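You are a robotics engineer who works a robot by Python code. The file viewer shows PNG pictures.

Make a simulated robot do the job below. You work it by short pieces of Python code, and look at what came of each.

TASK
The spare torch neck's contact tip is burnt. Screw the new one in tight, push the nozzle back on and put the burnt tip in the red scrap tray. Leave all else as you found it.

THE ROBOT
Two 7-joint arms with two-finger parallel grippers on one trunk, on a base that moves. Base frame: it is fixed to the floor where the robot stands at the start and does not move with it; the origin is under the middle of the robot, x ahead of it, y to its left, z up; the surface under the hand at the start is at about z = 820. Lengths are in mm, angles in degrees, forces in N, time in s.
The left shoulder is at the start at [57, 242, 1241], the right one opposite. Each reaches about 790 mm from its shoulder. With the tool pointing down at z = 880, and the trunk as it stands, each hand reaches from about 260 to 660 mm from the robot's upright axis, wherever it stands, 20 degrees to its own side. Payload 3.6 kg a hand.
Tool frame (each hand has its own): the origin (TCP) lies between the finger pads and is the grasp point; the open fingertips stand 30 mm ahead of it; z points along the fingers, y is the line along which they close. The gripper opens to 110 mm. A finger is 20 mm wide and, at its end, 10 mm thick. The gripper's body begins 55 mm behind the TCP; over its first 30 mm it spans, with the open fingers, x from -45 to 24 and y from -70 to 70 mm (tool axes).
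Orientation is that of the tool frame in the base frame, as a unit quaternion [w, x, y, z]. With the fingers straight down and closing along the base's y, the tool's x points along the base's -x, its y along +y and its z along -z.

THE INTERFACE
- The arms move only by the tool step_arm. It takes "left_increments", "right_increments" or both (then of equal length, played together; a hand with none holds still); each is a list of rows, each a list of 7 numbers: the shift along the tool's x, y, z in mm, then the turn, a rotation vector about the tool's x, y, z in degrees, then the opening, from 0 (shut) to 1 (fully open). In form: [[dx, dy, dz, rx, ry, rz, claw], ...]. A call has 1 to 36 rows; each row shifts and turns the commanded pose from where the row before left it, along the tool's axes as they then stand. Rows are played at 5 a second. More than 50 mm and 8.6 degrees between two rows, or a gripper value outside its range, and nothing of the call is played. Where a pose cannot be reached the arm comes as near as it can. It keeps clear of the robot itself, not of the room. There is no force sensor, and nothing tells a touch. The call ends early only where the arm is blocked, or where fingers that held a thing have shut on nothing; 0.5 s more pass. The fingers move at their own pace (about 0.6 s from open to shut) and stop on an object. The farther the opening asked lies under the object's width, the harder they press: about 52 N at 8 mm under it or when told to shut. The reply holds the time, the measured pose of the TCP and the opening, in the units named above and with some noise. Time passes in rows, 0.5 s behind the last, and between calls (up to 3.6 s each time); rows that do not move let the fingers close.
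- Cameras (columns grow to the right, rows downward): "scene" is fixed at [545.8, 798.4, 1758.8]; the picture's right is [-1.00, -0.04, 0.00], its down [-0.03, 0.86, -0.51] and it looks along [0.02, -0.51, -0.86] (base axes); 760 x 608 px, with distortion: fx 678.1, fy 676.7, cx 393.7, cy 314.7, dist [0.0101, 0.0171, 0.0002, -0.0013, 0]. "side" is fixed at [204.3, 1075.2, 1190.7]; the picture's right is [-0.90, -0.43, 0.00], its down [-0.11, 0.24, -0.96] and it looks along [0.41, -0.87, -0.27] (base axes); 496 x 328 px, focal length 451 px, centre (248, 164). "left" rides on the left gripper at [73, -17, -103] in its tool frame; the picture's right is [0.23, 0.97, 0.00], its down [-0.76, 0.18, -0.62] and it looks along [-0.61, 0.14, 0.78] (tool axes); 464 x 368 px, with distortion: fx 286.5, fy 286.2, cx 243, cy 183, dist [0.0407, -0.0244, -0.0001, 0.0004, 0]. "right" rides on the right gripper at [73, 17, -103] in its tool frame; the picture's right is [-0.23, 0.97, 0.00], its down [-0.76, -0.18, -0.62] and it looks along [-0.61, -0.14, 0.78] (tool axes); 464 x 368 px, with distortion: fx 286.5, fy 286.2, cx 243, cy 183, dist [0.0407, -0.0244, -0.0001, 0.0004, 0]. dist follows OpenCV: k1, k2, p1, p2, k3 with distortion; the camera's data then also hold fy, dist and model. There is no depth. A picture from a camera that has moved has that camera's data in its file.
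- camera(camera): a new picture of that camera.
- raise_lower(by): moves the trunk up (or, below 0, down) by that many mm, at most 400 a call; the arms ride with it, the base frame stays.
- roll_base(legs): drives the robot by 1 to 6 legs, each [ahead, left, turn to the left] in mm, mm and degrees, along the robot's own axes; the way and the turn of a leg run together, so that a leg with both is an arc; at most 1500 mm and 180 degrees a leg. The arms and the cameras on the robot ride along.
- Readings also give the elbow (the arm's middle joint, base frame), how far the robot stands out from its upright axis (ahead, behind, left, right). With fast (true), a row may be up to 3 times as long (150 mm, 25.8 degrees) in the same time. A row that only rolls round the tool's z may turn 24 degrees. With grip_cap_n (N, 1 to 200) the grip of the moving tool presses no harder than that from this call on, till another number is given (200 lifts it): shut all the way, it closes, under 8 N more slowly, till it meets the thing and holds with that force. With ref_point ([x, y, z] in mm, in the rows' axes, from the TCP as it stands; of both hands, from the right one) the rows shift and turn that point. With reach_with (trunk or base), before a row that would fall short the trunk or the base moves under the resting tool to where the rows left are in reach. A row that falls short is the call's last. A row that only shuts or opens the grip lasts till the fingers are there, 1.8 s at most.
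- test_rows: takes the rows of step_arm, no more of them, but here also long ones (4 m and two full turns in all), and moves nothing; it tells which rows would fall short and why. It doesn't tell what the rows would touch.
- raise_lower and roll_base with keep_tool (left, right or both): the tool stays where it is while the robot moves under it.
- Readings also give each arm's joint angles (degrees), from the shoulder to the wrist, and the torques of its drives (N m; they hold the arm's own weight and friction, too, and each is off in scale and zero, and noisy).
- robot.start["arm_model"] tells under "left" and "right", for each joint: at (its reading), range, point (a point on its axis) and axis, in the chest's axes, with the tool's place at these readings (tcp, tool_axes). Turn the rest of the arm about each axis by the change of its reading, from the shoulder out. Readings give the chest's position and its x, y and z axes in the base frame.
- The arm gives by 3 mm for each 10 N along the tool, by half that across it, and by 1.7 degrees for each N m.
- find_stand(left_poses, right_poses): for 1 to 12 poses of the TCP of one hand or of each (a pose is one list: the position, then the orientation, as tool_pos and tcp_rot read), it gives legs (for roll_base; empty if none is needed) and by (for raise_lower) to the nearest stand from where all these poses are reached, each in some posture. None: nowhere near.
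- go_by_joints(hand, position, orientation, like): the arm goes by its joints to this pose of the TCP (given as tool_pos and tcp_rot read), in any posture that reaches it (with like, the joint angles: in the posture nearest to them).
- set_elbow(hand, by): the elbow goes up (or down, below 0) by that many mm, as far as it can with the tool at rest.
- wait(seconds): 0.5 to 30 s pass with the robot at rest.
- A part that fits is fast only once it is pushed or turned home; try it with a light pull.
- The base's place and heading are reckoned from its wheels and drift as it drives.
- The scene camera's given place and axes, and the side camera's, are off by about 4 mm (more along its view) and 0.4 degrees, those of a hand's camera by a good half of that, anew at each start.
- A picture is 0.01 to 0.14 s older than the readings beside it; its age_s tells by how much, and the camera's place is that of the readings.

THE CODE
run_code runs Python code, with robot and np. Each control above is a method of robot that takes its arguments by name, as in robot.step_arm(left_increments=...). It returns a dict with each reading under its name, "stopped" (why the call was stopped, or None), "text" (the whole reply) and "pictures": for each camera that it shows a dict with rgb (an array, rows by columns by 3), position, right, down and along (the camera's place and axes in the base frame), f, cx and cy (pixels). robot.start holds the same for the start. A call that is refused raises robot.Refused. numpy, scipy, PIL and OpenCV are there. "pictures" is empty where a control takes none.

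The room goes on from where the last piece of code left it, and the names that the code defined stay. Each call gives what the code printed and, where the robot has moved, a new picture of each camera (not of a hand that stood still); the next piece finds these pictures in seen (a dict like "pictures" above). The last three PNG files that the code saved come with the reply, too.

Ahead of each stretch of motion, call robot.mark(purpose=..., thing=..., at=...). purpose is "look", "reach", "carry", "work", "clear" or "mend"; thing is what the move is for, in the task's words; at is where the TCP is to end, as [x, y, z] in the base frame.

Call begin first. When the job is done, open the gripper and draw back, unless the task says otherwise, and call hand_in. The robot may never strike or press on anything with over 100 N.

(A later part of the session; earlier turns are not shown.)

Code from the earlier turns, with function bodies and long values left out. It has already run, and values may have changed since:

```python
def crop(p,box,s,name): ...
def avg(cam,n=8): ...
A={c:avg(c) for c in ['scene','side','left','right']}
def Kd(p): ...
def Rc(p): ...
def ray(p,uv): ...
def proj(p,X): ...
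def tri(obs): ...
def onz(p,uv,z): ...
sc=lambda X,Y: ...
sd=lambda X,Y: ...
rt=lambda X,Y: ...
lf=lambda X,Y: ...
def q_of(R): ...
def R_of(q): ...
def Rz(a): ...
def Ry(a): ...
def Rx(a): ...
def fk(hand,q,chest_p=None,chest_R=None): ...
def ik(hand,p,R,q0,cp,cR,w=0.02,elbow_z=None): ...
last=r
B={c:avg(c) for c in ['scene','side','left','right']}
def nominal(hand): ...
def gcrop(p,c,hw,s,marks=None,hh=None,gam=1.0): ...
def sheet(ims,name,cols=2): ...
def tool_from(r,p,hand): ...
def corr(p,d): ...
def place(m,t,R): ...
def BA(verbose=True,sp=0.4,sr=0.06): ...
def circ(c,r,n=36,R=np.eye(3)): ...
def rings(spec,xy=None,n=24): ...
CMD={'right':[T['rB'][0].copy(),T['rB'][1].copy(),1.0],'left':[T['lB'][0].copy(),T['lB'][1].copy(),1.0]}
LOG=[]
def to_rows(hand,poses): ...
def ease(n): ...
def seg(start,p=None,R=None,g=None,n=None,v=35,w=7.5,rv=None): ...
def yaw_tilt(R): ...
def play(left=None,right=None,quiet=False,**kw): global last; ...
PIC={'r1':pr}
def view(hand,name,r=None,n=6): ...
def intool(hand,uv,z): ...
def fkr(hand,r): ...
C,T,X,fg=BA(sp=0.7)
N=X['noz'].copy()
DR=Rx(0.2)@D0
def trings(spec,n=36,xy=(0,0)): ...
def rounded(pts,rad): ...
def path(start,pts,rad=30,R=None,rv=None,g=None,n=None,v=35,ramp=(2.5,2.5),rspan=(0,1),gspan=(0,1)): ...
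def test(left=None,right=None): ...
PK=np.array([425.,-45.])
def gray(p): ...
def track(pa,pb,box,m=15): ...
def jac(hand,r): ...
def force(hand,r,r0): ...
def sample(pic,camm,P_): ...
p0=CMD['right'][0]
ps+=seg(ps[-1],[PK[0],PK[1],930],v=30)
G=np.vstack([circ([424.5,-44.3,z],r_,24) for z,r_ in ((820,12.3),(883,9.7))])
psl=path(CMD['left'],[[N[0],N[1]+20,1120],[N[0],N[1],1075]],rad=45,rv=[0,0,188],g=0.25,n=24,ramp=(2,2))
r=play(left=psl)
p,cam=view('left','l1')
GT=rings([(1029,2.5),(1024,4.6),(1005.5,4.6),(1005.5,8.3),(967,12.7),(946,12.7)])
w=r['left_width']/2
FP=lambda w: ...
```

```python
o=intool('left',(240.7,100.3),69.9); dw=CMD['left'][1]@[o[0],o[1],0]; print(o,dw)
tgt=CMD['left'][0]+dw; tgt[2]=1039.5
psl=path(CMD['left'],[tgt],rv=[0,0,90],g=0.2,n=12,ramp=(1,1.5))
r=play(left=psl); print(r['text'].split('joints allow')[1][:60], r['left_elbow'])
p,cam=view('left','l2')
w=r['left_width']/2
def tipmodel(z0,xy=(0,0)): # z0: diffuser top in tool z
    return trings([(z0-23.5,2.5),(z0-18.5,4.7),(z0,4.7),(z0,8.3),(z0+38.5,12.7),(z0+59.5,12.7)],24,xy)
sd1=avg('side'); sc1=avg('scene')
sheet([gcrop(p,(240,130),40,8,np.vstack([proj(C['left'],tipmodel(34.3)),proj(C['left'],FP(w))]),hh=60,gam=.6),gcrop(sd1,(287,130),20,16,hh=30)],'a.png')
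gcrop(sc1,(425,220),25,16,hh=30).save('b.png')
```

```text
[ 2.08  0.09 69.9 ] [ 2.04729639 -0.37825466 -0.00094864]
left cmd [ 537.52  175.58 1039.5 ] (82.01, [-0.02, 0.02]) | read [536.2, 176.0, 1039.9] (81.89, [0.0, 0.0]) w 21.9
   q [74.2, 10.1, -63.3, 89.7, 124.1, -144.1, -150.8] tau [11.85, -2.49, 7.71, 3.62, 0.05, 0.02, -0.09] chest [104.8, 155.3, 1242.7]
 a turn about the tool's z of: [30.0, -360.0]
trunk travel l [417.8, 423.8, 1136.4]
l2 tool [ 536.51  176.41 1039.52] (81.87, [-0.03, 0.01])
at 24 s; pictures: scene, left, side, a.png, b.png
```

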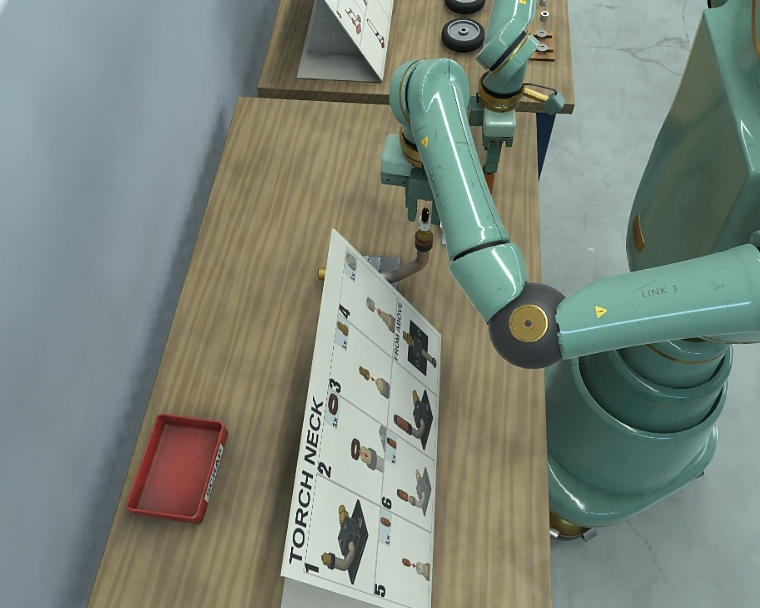

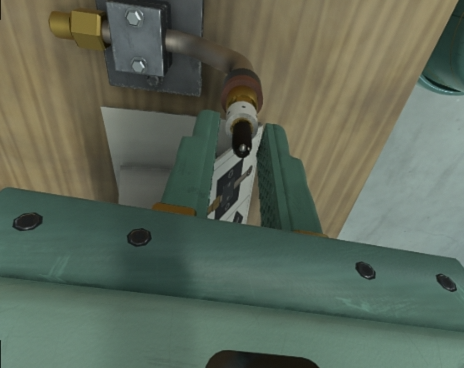

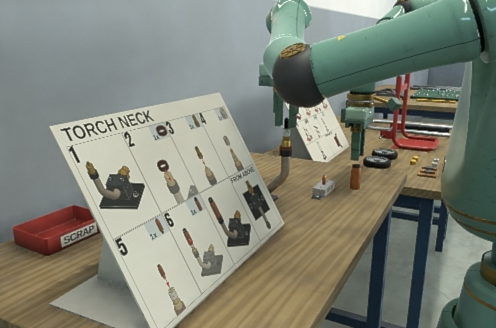

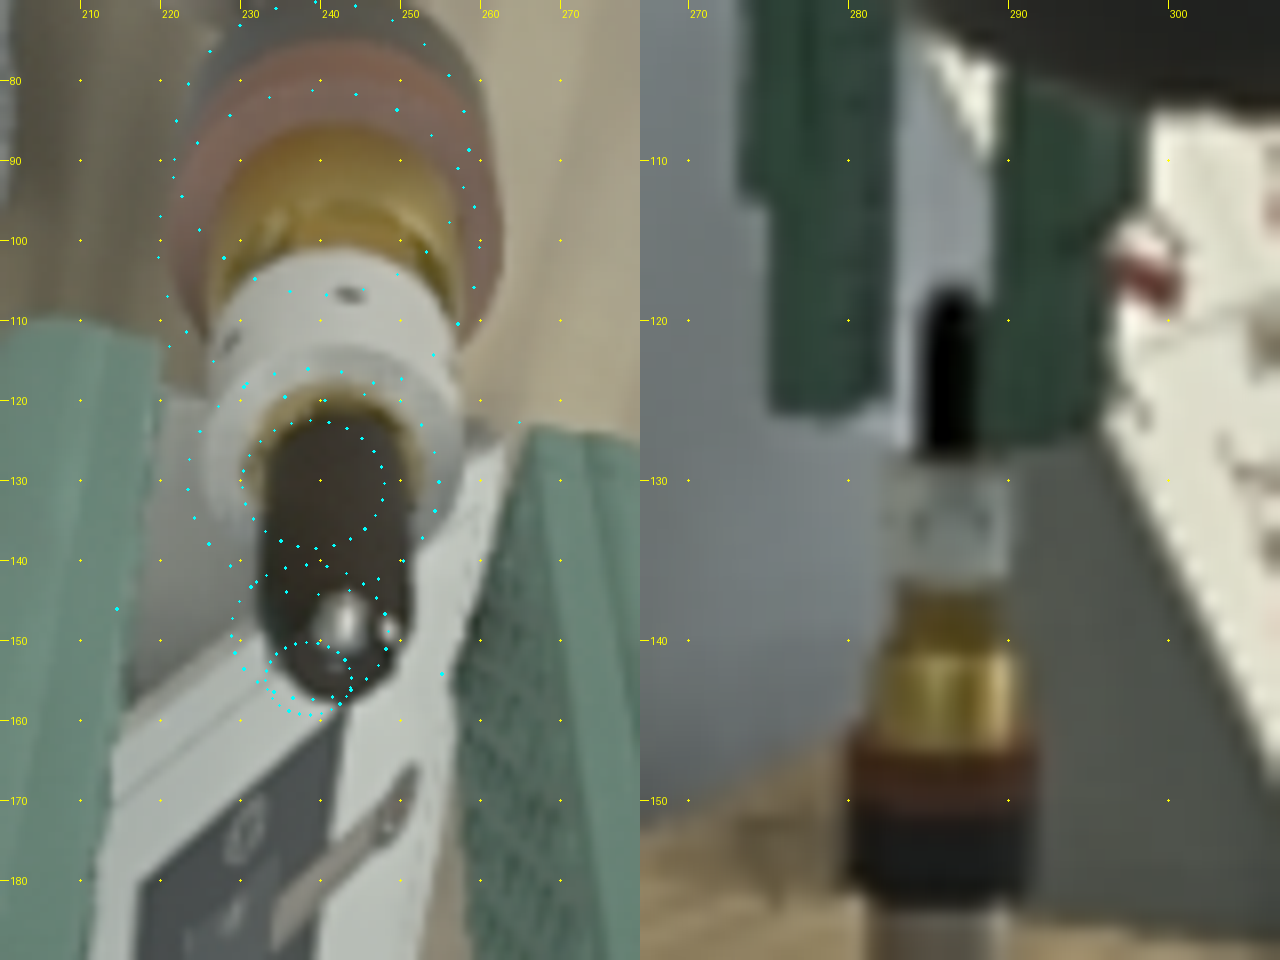

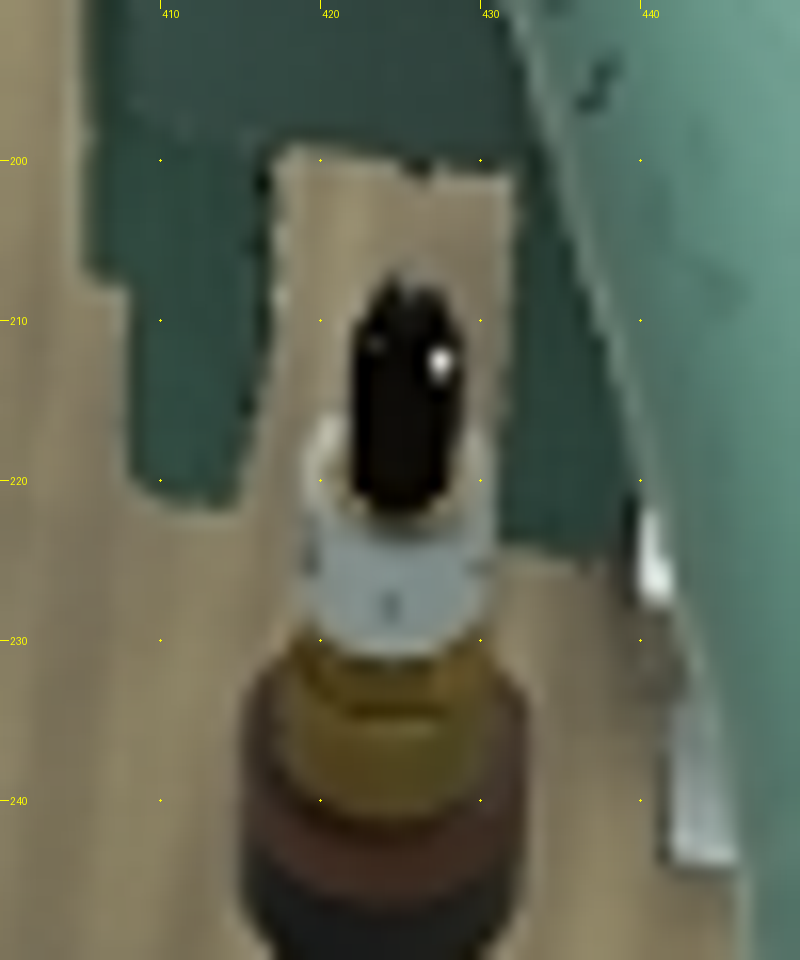

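```python
p0,R0,_=CMD['left']; p1=p0+R0@[0.1,1.1,0]
r=play(left=[(p1,R0,0.13),(p1,R0,0.0)])
p,cam=view('left','l3'); w=r['left_width']/2
gcrop(p,(240,130),40,10,np.vstack([proj(C['left'],tipmodel(36.3)),proj(C['left'],FP(w))]),hh=50,gam=.6).save('a.png')
sheet([gcrop(B['left'],(326,95),28,10,hh=45),gcrop(A['left'],(412,150),28,10,hh=45),gcrop(B['left'],(152,135),28,10,hh=45)],'b.png',3)
```

```text
left cmd [ 536.41  175.64 1039.5 ] (82.01, [-0.02, 0.02]) | read [536.8, 176.5, 1040.9] (81.81, [0.0, 0.0]) w 7.9
   q [74.3, 10.1, -63.4, 89.8, 124.2, -144.1, -150.7] tau [12.4, -1.69, 8.15, 2.9, -0.03, -0.01, 0.02] chest [104.5, 155.3, 1242.7]
l3 tool [ 536.11  176.11 1040.13] (81.8, [-0.05, -0.02])
at 24 s; pictures: scene, left, side, a.png, b.png
```

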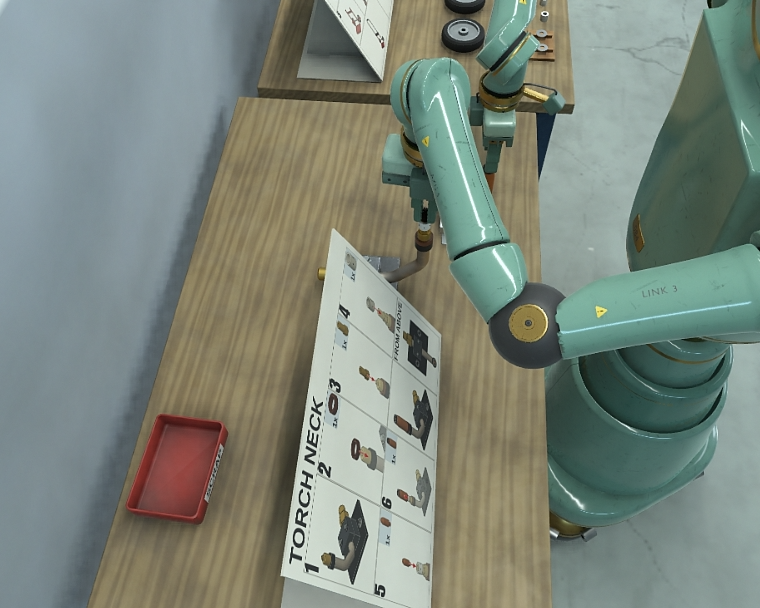

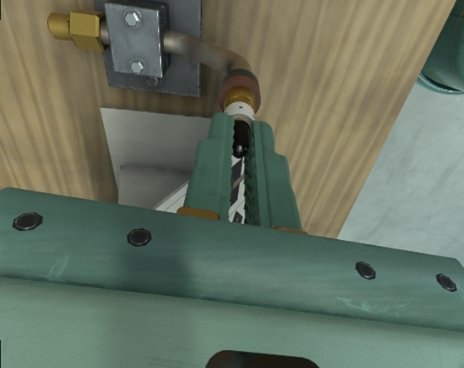

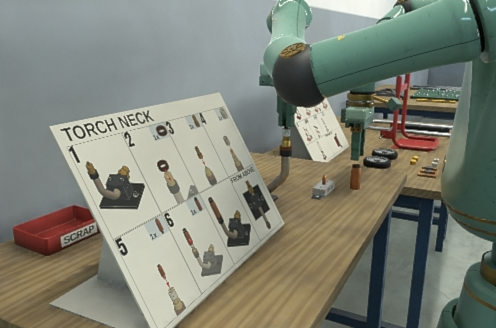

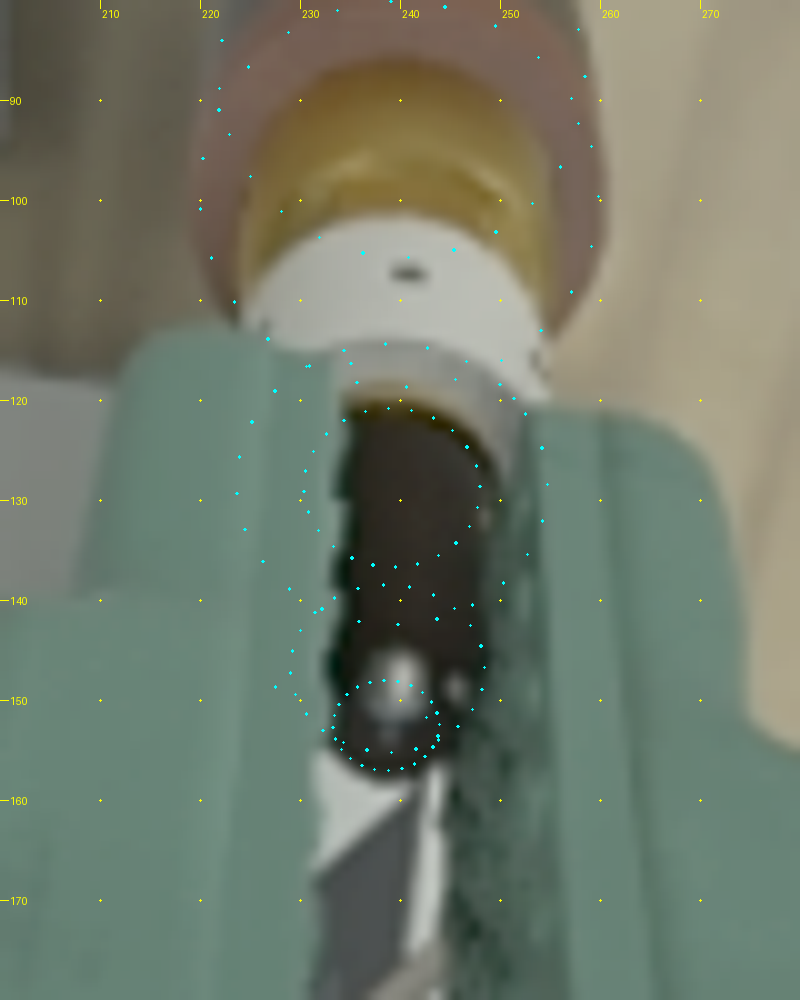

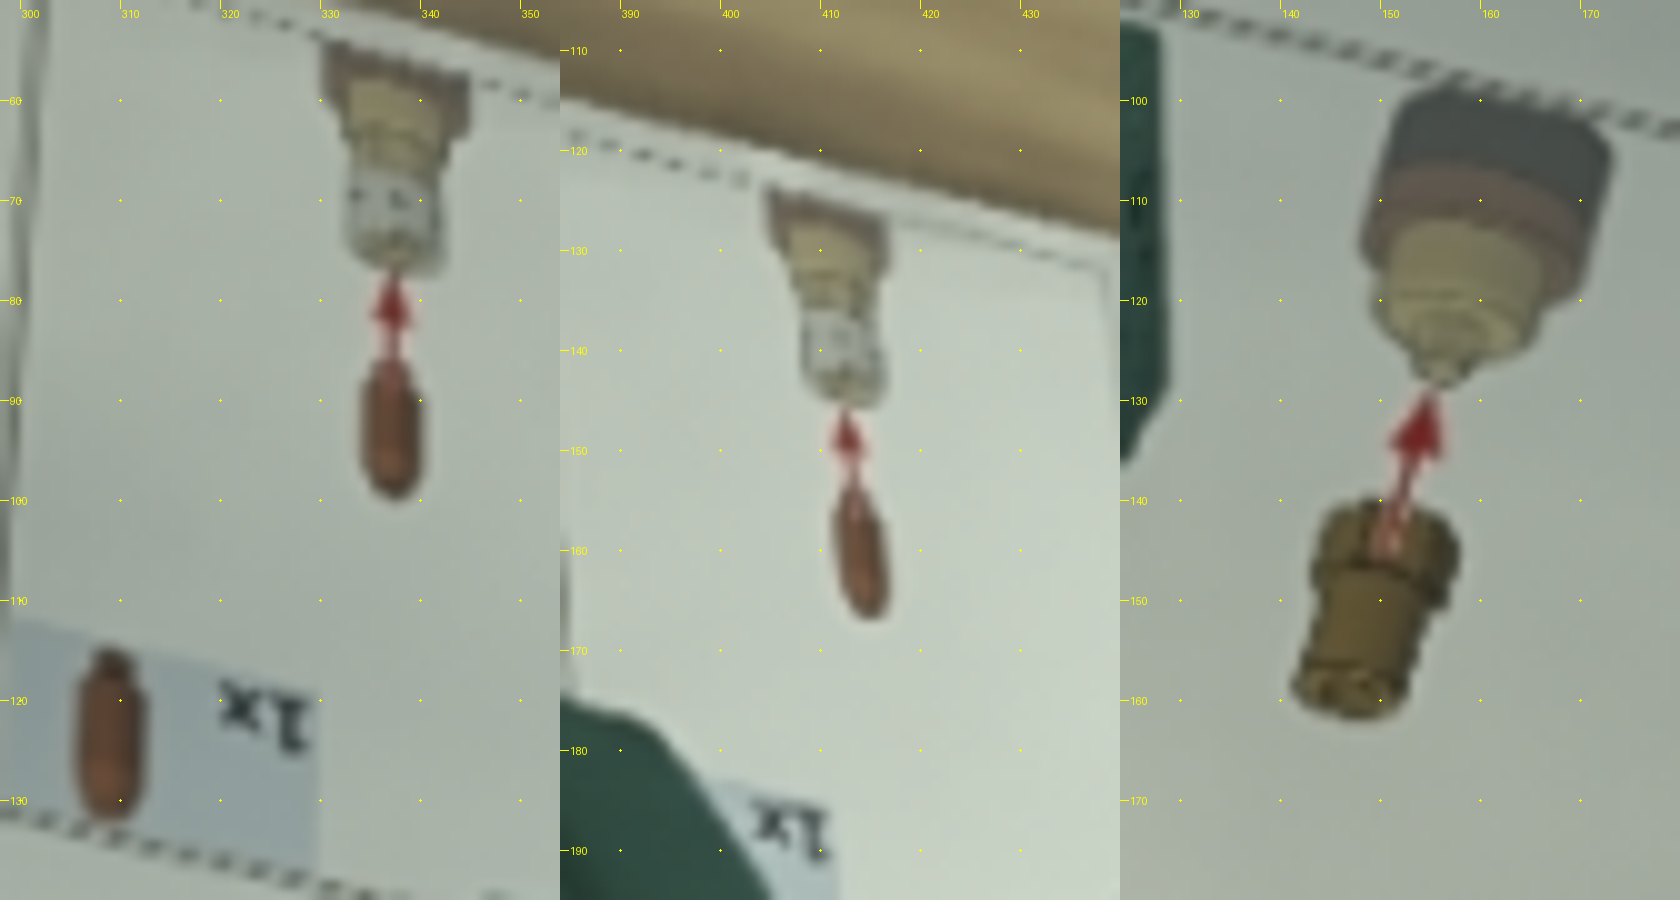

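```python
def roll(start,steps,g=None):
    p,R,g0=start; g=g0 if g is None else g; out=[]
    for s in steps:
        R=R@Rz(s); out.append((p.copy(),R,g))
    return out
robot.mark(purpose='work',thing='burnt tip',at=[536,176,1041])
r=play(left=roll(CMD['left'],[-6,-14,-22,-23.9,-23.9]))
def lshow(name,ref='l3'):
    p,cam=view('left',name)
    print('tip in hand',track(PIC[ref],p,(233,140,248,160),6),'elbow',last['left_elbow'])
    sd1=avg('side'); sc1=avg('scene'); PIC[name+'sd']=sd1; PIC[name+'sc']=sc1
    sheet([gcrop(p,(240,115),30,9,proj(C['left'],tipmodel(36.3)),hh=52,gam=.6),gcrop(sd1,(287,130),15,15,hh=30),gcrop(sc1,(425,225),15,15,hh=30)],'a.png',3)
    return p
p=lshow('l4')
```

```text
left cmd [ 536.41  175.64 1039.5 ] (171.81, [-0.02, 0.02]) | read [536.6, 176.3, 1041.1] (171.74, [-0.25, -0.21]) w 7.8
   q [86.5, 14.4, -79.6, 90.1, 122.5, -120.9, -72.5] tau [13.67, 0.76, 8.24, 0.5, -0.18, -0.44, -0.07] chest [104.5, 154.6, 1243.8]
l4 tool [ 535.78  176.4  1040.32] (171.71, [-0.17, -0.23])
tip in hand (array([-0.25 , -0.375]), 0.807) elbow [431.7, 447.1, 1194.5]
at 26 s; pictures: scene, left, side, a.png
```

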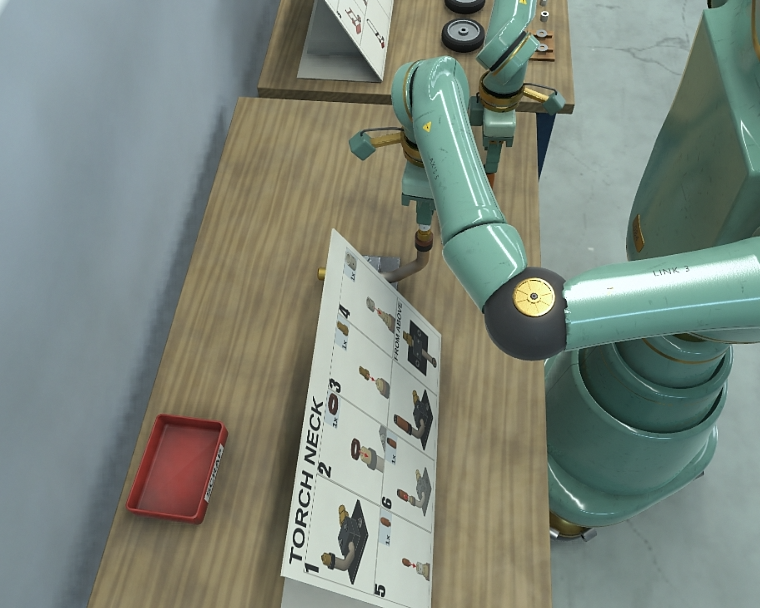

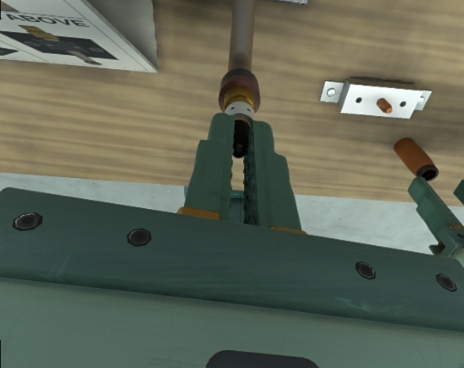

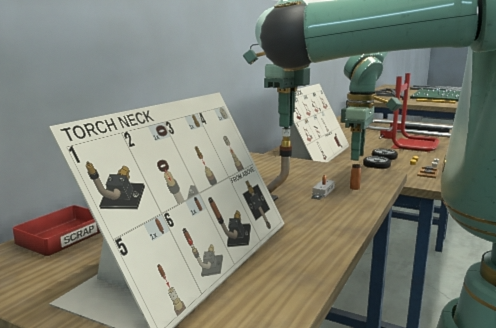

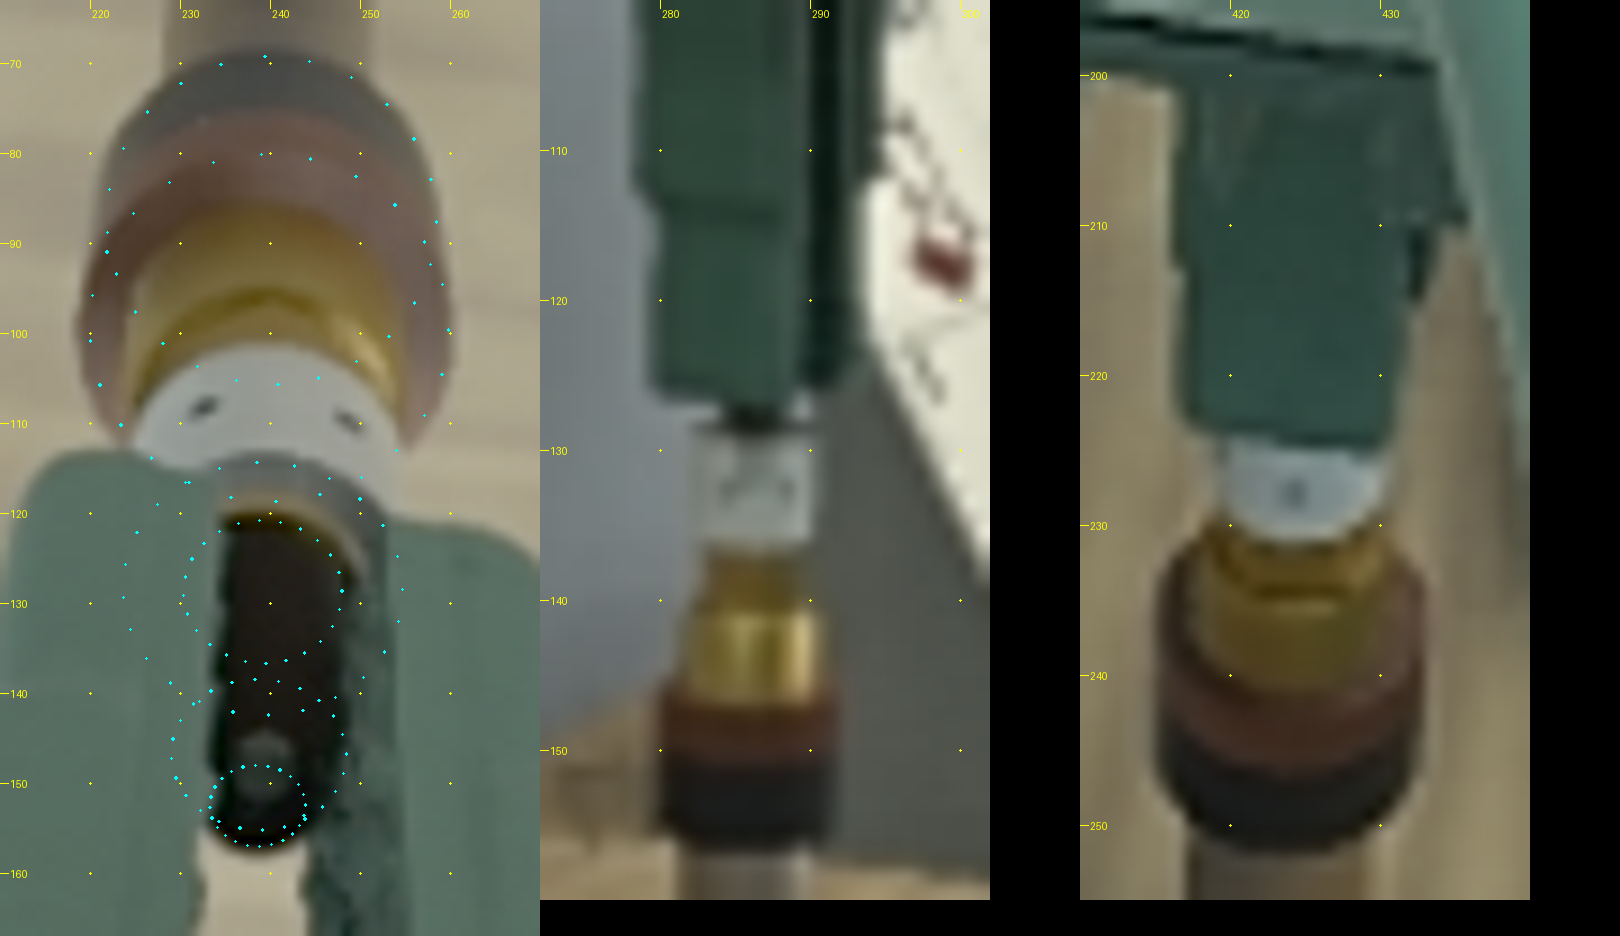

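```python
p0,R0,g=CMD['left']
ps=[(p0+[0,0,1.5],R0@Rz(-8),0.0)]
ps+=roll(ps[-1],[-23.9]*9+[-12])
ps+=[(ps[-1][0]+[0,0,1.5],ps[-1][1]@Rz(-5),0.0)]
test(left=ps)
r=play(left=ps); print(r['text'].split('joints allow')[1][:50])
p=lshow('l5')
```

```text
every row is in reach
left cmd [ 536.41  175.64 1042.5 ] (51.91, [-0.02, 0.02]) | read [535.6, 177.9, 1041.0] (51.95, [0.05, -0.1]) w 8.2
   q [118.9, 8.2, -122.0, 90.2, 136.6, -74.9, 142.3] tau [13.94, 2.51, 8.53, -4.62, 0.15, -0.1, 0.08] chest [105.4, 154.1, 1242.0]
 a turn about the tool's z of: [360.0, -50.0]
trun
l5 tool [ 535.78  176.88 1041.46] (51.93, [-0.06, -0.13])
tip in hand (array([-0.375,  0.125]), 0.889) elbow [418.4, 416.0, 1348.1]
at 29 s; pictures: scene, left, side, a.png
```

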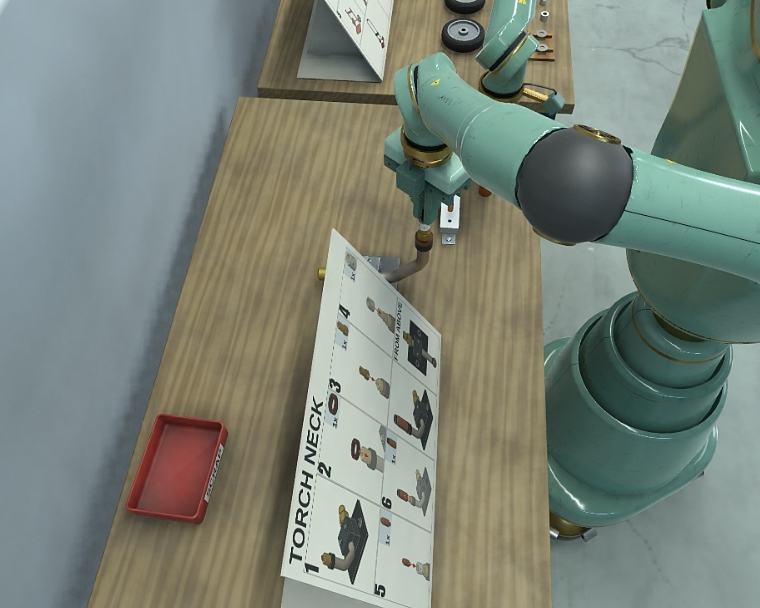

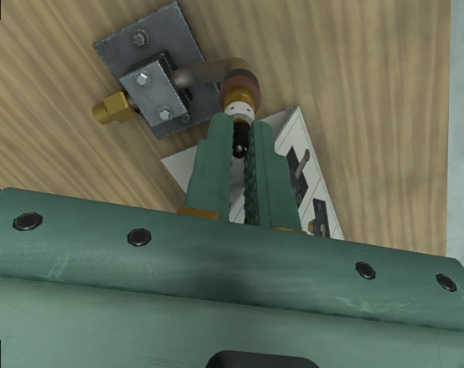

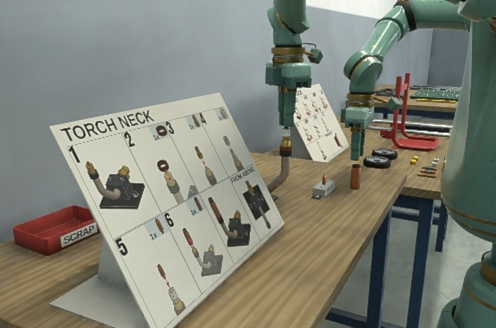

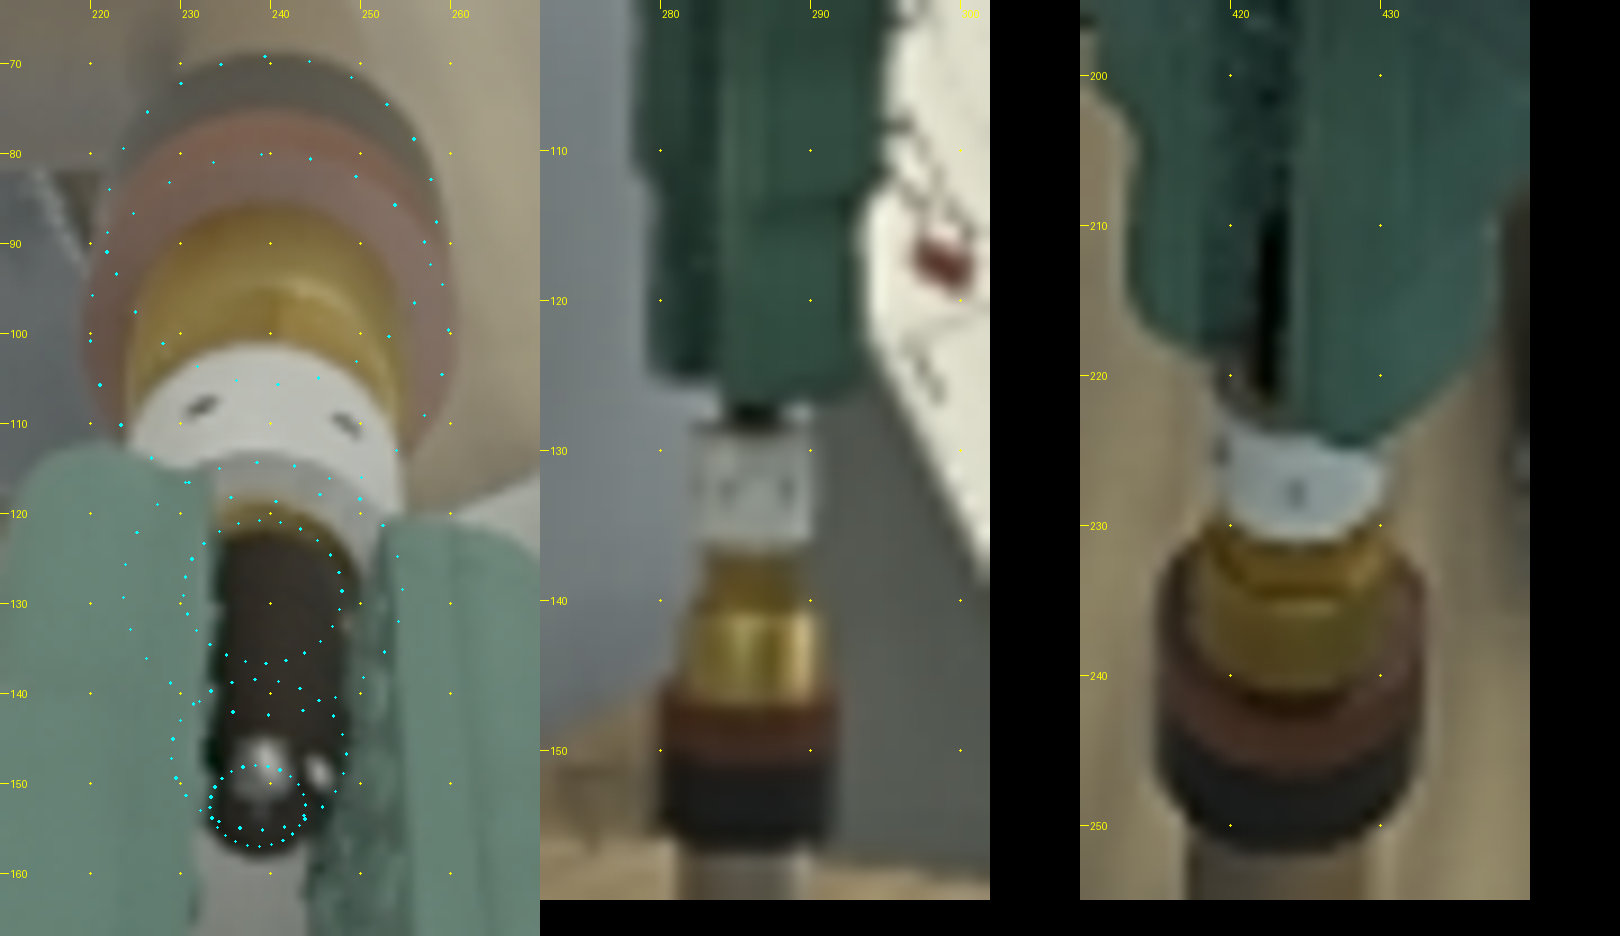

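```python
def regrip(hand,back,z,g_open=0.19):
    p0,R0,g=CMD[hand]; p1=np.array([p0[0],p0[1],z]); s=np.sign(back); a=abs(back)
    n=int(np.ceil((a-24)/23.9))
    ps=[(p1,R0,g_open),(p1,R0,g_open)]
    ps+=roll(ps[-1],[12*s]+[(a-24)/n*s]*n+[12*s])
    ps+=[(p1,ps[-1][1],0.0)]
    return ps
ps=regrip('left',345,1040.5); test(left=ps)
r=play(left=ps); print(r['text'].split('joints allow')[1][:50])
p=lshow('l6')
```

```text
every row is in reach
left cmd [ 536.41  175.64 1040.5 ] (66.91, [-0.02, 0.02]) | read [536.9, 177.2, 1042.5] (66.74, [-0.07, -0.32]) w 8.5
   q [73.1, 9.7, -61.5, 90.0, 125.3, -147.2, -164.0] tau [11.55, -1.94, 6.93, 3.71, 0.2, 0.28, 0.04] chest [105.7, 153.9, 1243.0]
 a turn about the tool's z of: [20.0, -360.0]
trun
l6 tool [ 536.84  177.17 1041.58] (66.67, [-0.12, -0.27])
tip in hand (array([ 1.  , -1.75]), 0.72) elbow [415.7, 422.3, 1132.3]
at 33 s; pictures: scene, left, side, a.png
```

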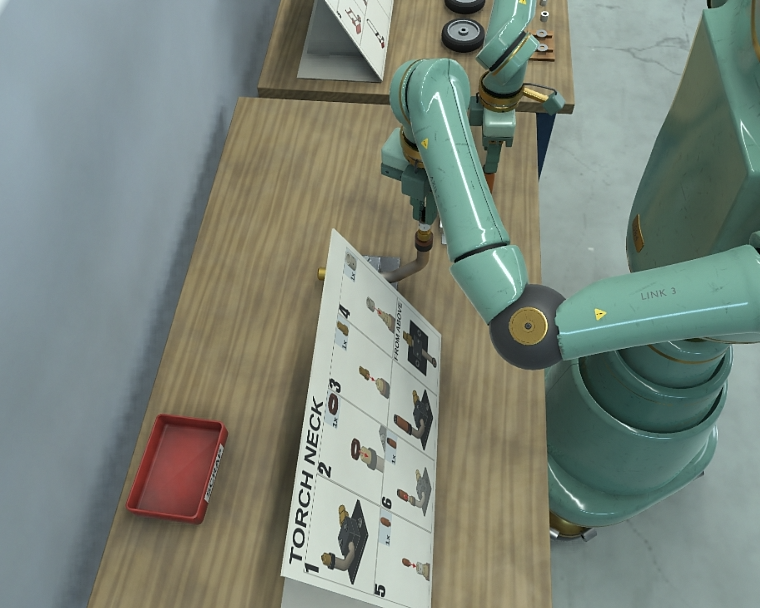

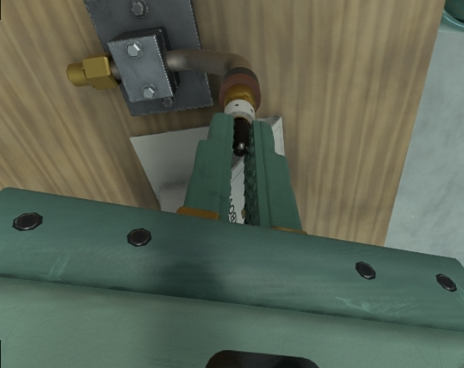

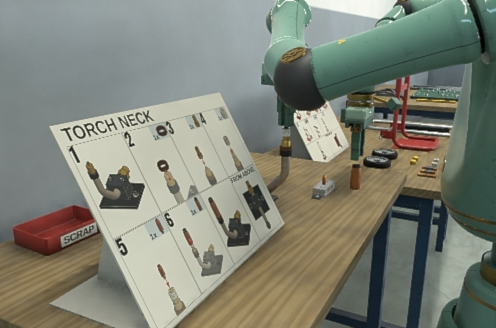

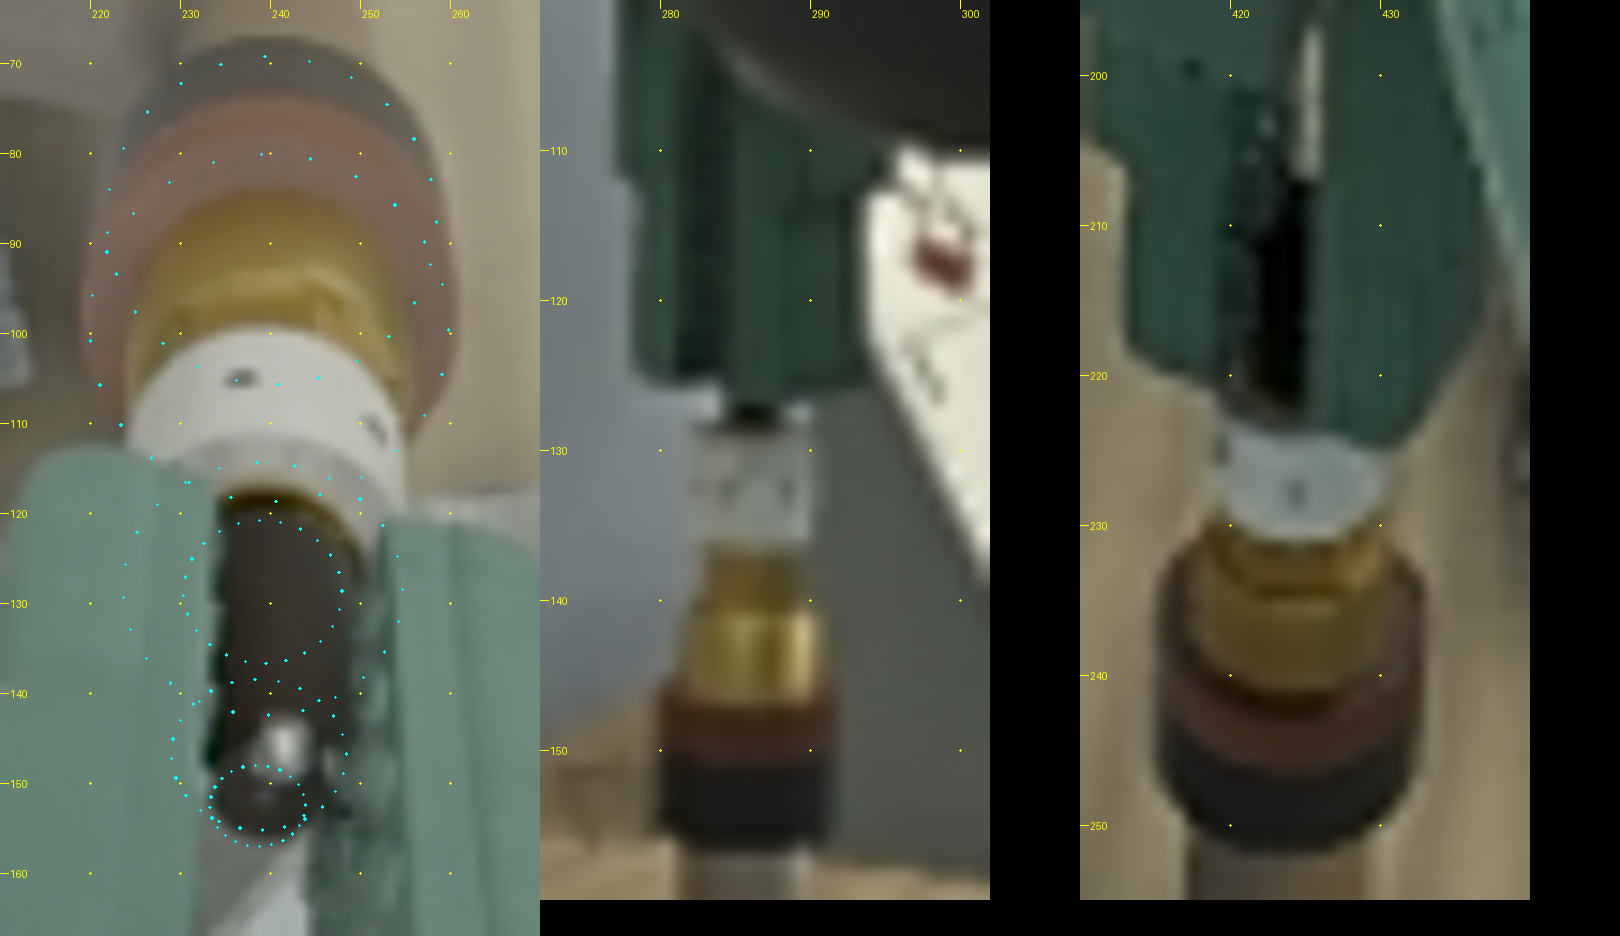

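```python
def stroke(hand,ang,dz0,dz1):
    p0,R0,g=CMD[hand]; s=np.sign(ang); a=abs(ang)-16; n=int(np.ceil(a/23.9))
    ps=[(p0+[0,0,dz0],R0@Rz(8*s),g)]
    ps+=roll(ps[-1],[a/n*s]*n)
    ps+=[(ps[-1][0]+[0,0,dz1],ps[-1][1]@Rz(8*s),g)]
    return ps
ps=stroke('left',-372,2.2,2.0); test(left=ps)
r=play(left=ps); print(r['text'].split('joints allow')[1][:50])
p=lshow('l7','l6')
```

```text
every row is in reach
left cmd [ 536.41  175.64 1044.7 ] (78.91, [-0.02, 0.02]) | read [535.8, 177.9, 1043.0] (78.88, [0.02, 0.16]) w 7.9
   q [123.6, 4.9, -128.3, 90.2, 141.6, -69.1, 164.3] tau [14.64, 2.5, 9.4, -6.09, 0.28, 0.63, -0.02] chest [105.7, 155.0, 1242.3]
 a turn about the tool's z of: [360.0, -30.0]
trun
l7 tool [ 536.4   177.66 1043.02] (78.89, [0.01, 0.14])
tip in hand (array([ 0.  , -0.25]), 0.802) elbow [412.4, 397.8, 1371.9]
at 37 s; pictures: scene, left, side, a.png
```

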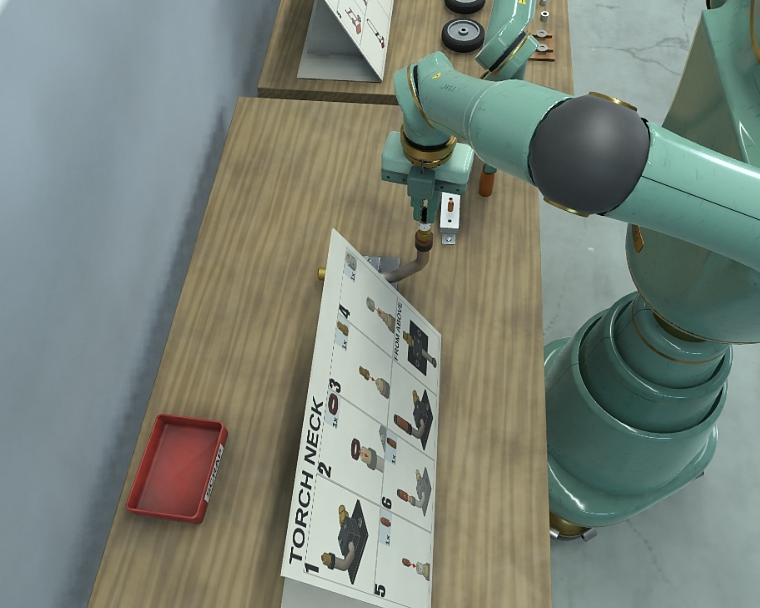

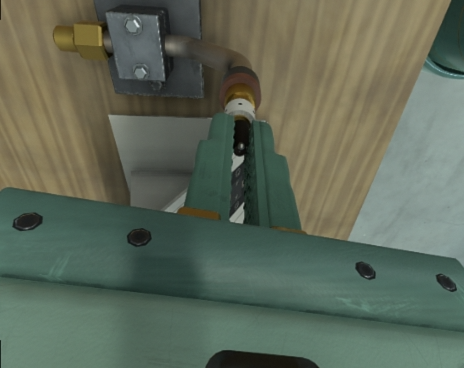

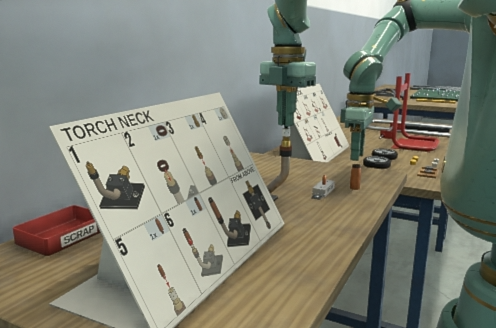

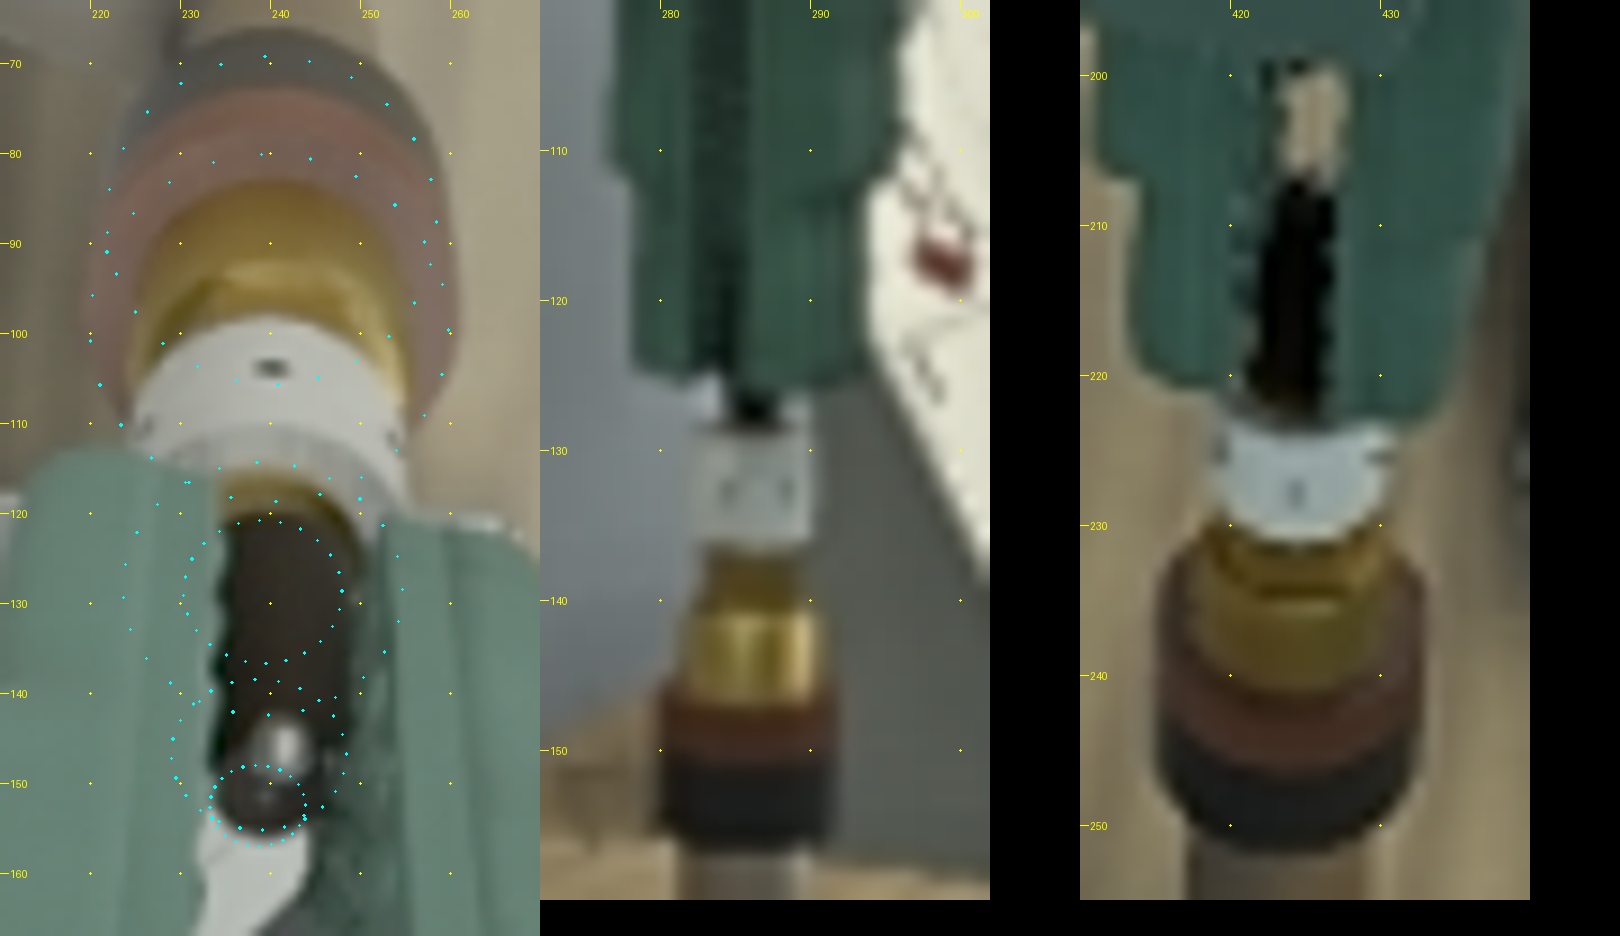

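```python
p0,R0,g=CMD['left']
r=play(left=[(p0+[0,0,3],R0,0.0)])
p=lshow('l8','l6'); print('neck moved',track(PIC['l7'],p,(222,70,258,110),8),force('left',r,LOG[-2][0]))
```

```text
left cmd [ 536.41  175.64 1047.7 ] (78.91, [-0.02, 0.02]) | read [535.8, 177.9, 1043.2] (78.8, [0.0, 0.0]) w 7.9
   q [123.7, 5.0, -128.3, 90.4, 141.5, -69.0, 164.2] tau [17.52, 3.72, 10.42, -6.97, 0.14, 0.18, -0.08] chest [106.0, 154.4, 1241.6]
l8 tool [ 536.4   177.71 1043.19] (78.8, [-0.01, 0.03])
tip in hand (array([ 0.   , -0.375]), 0.794) elbow [412.4, 397.8, 1371.9]
neck moved (array([ 0.  , -0.25]), 0.996) [-0.4  2.5  7.5]
at 37 s; pictures: scene, side, a.png
```

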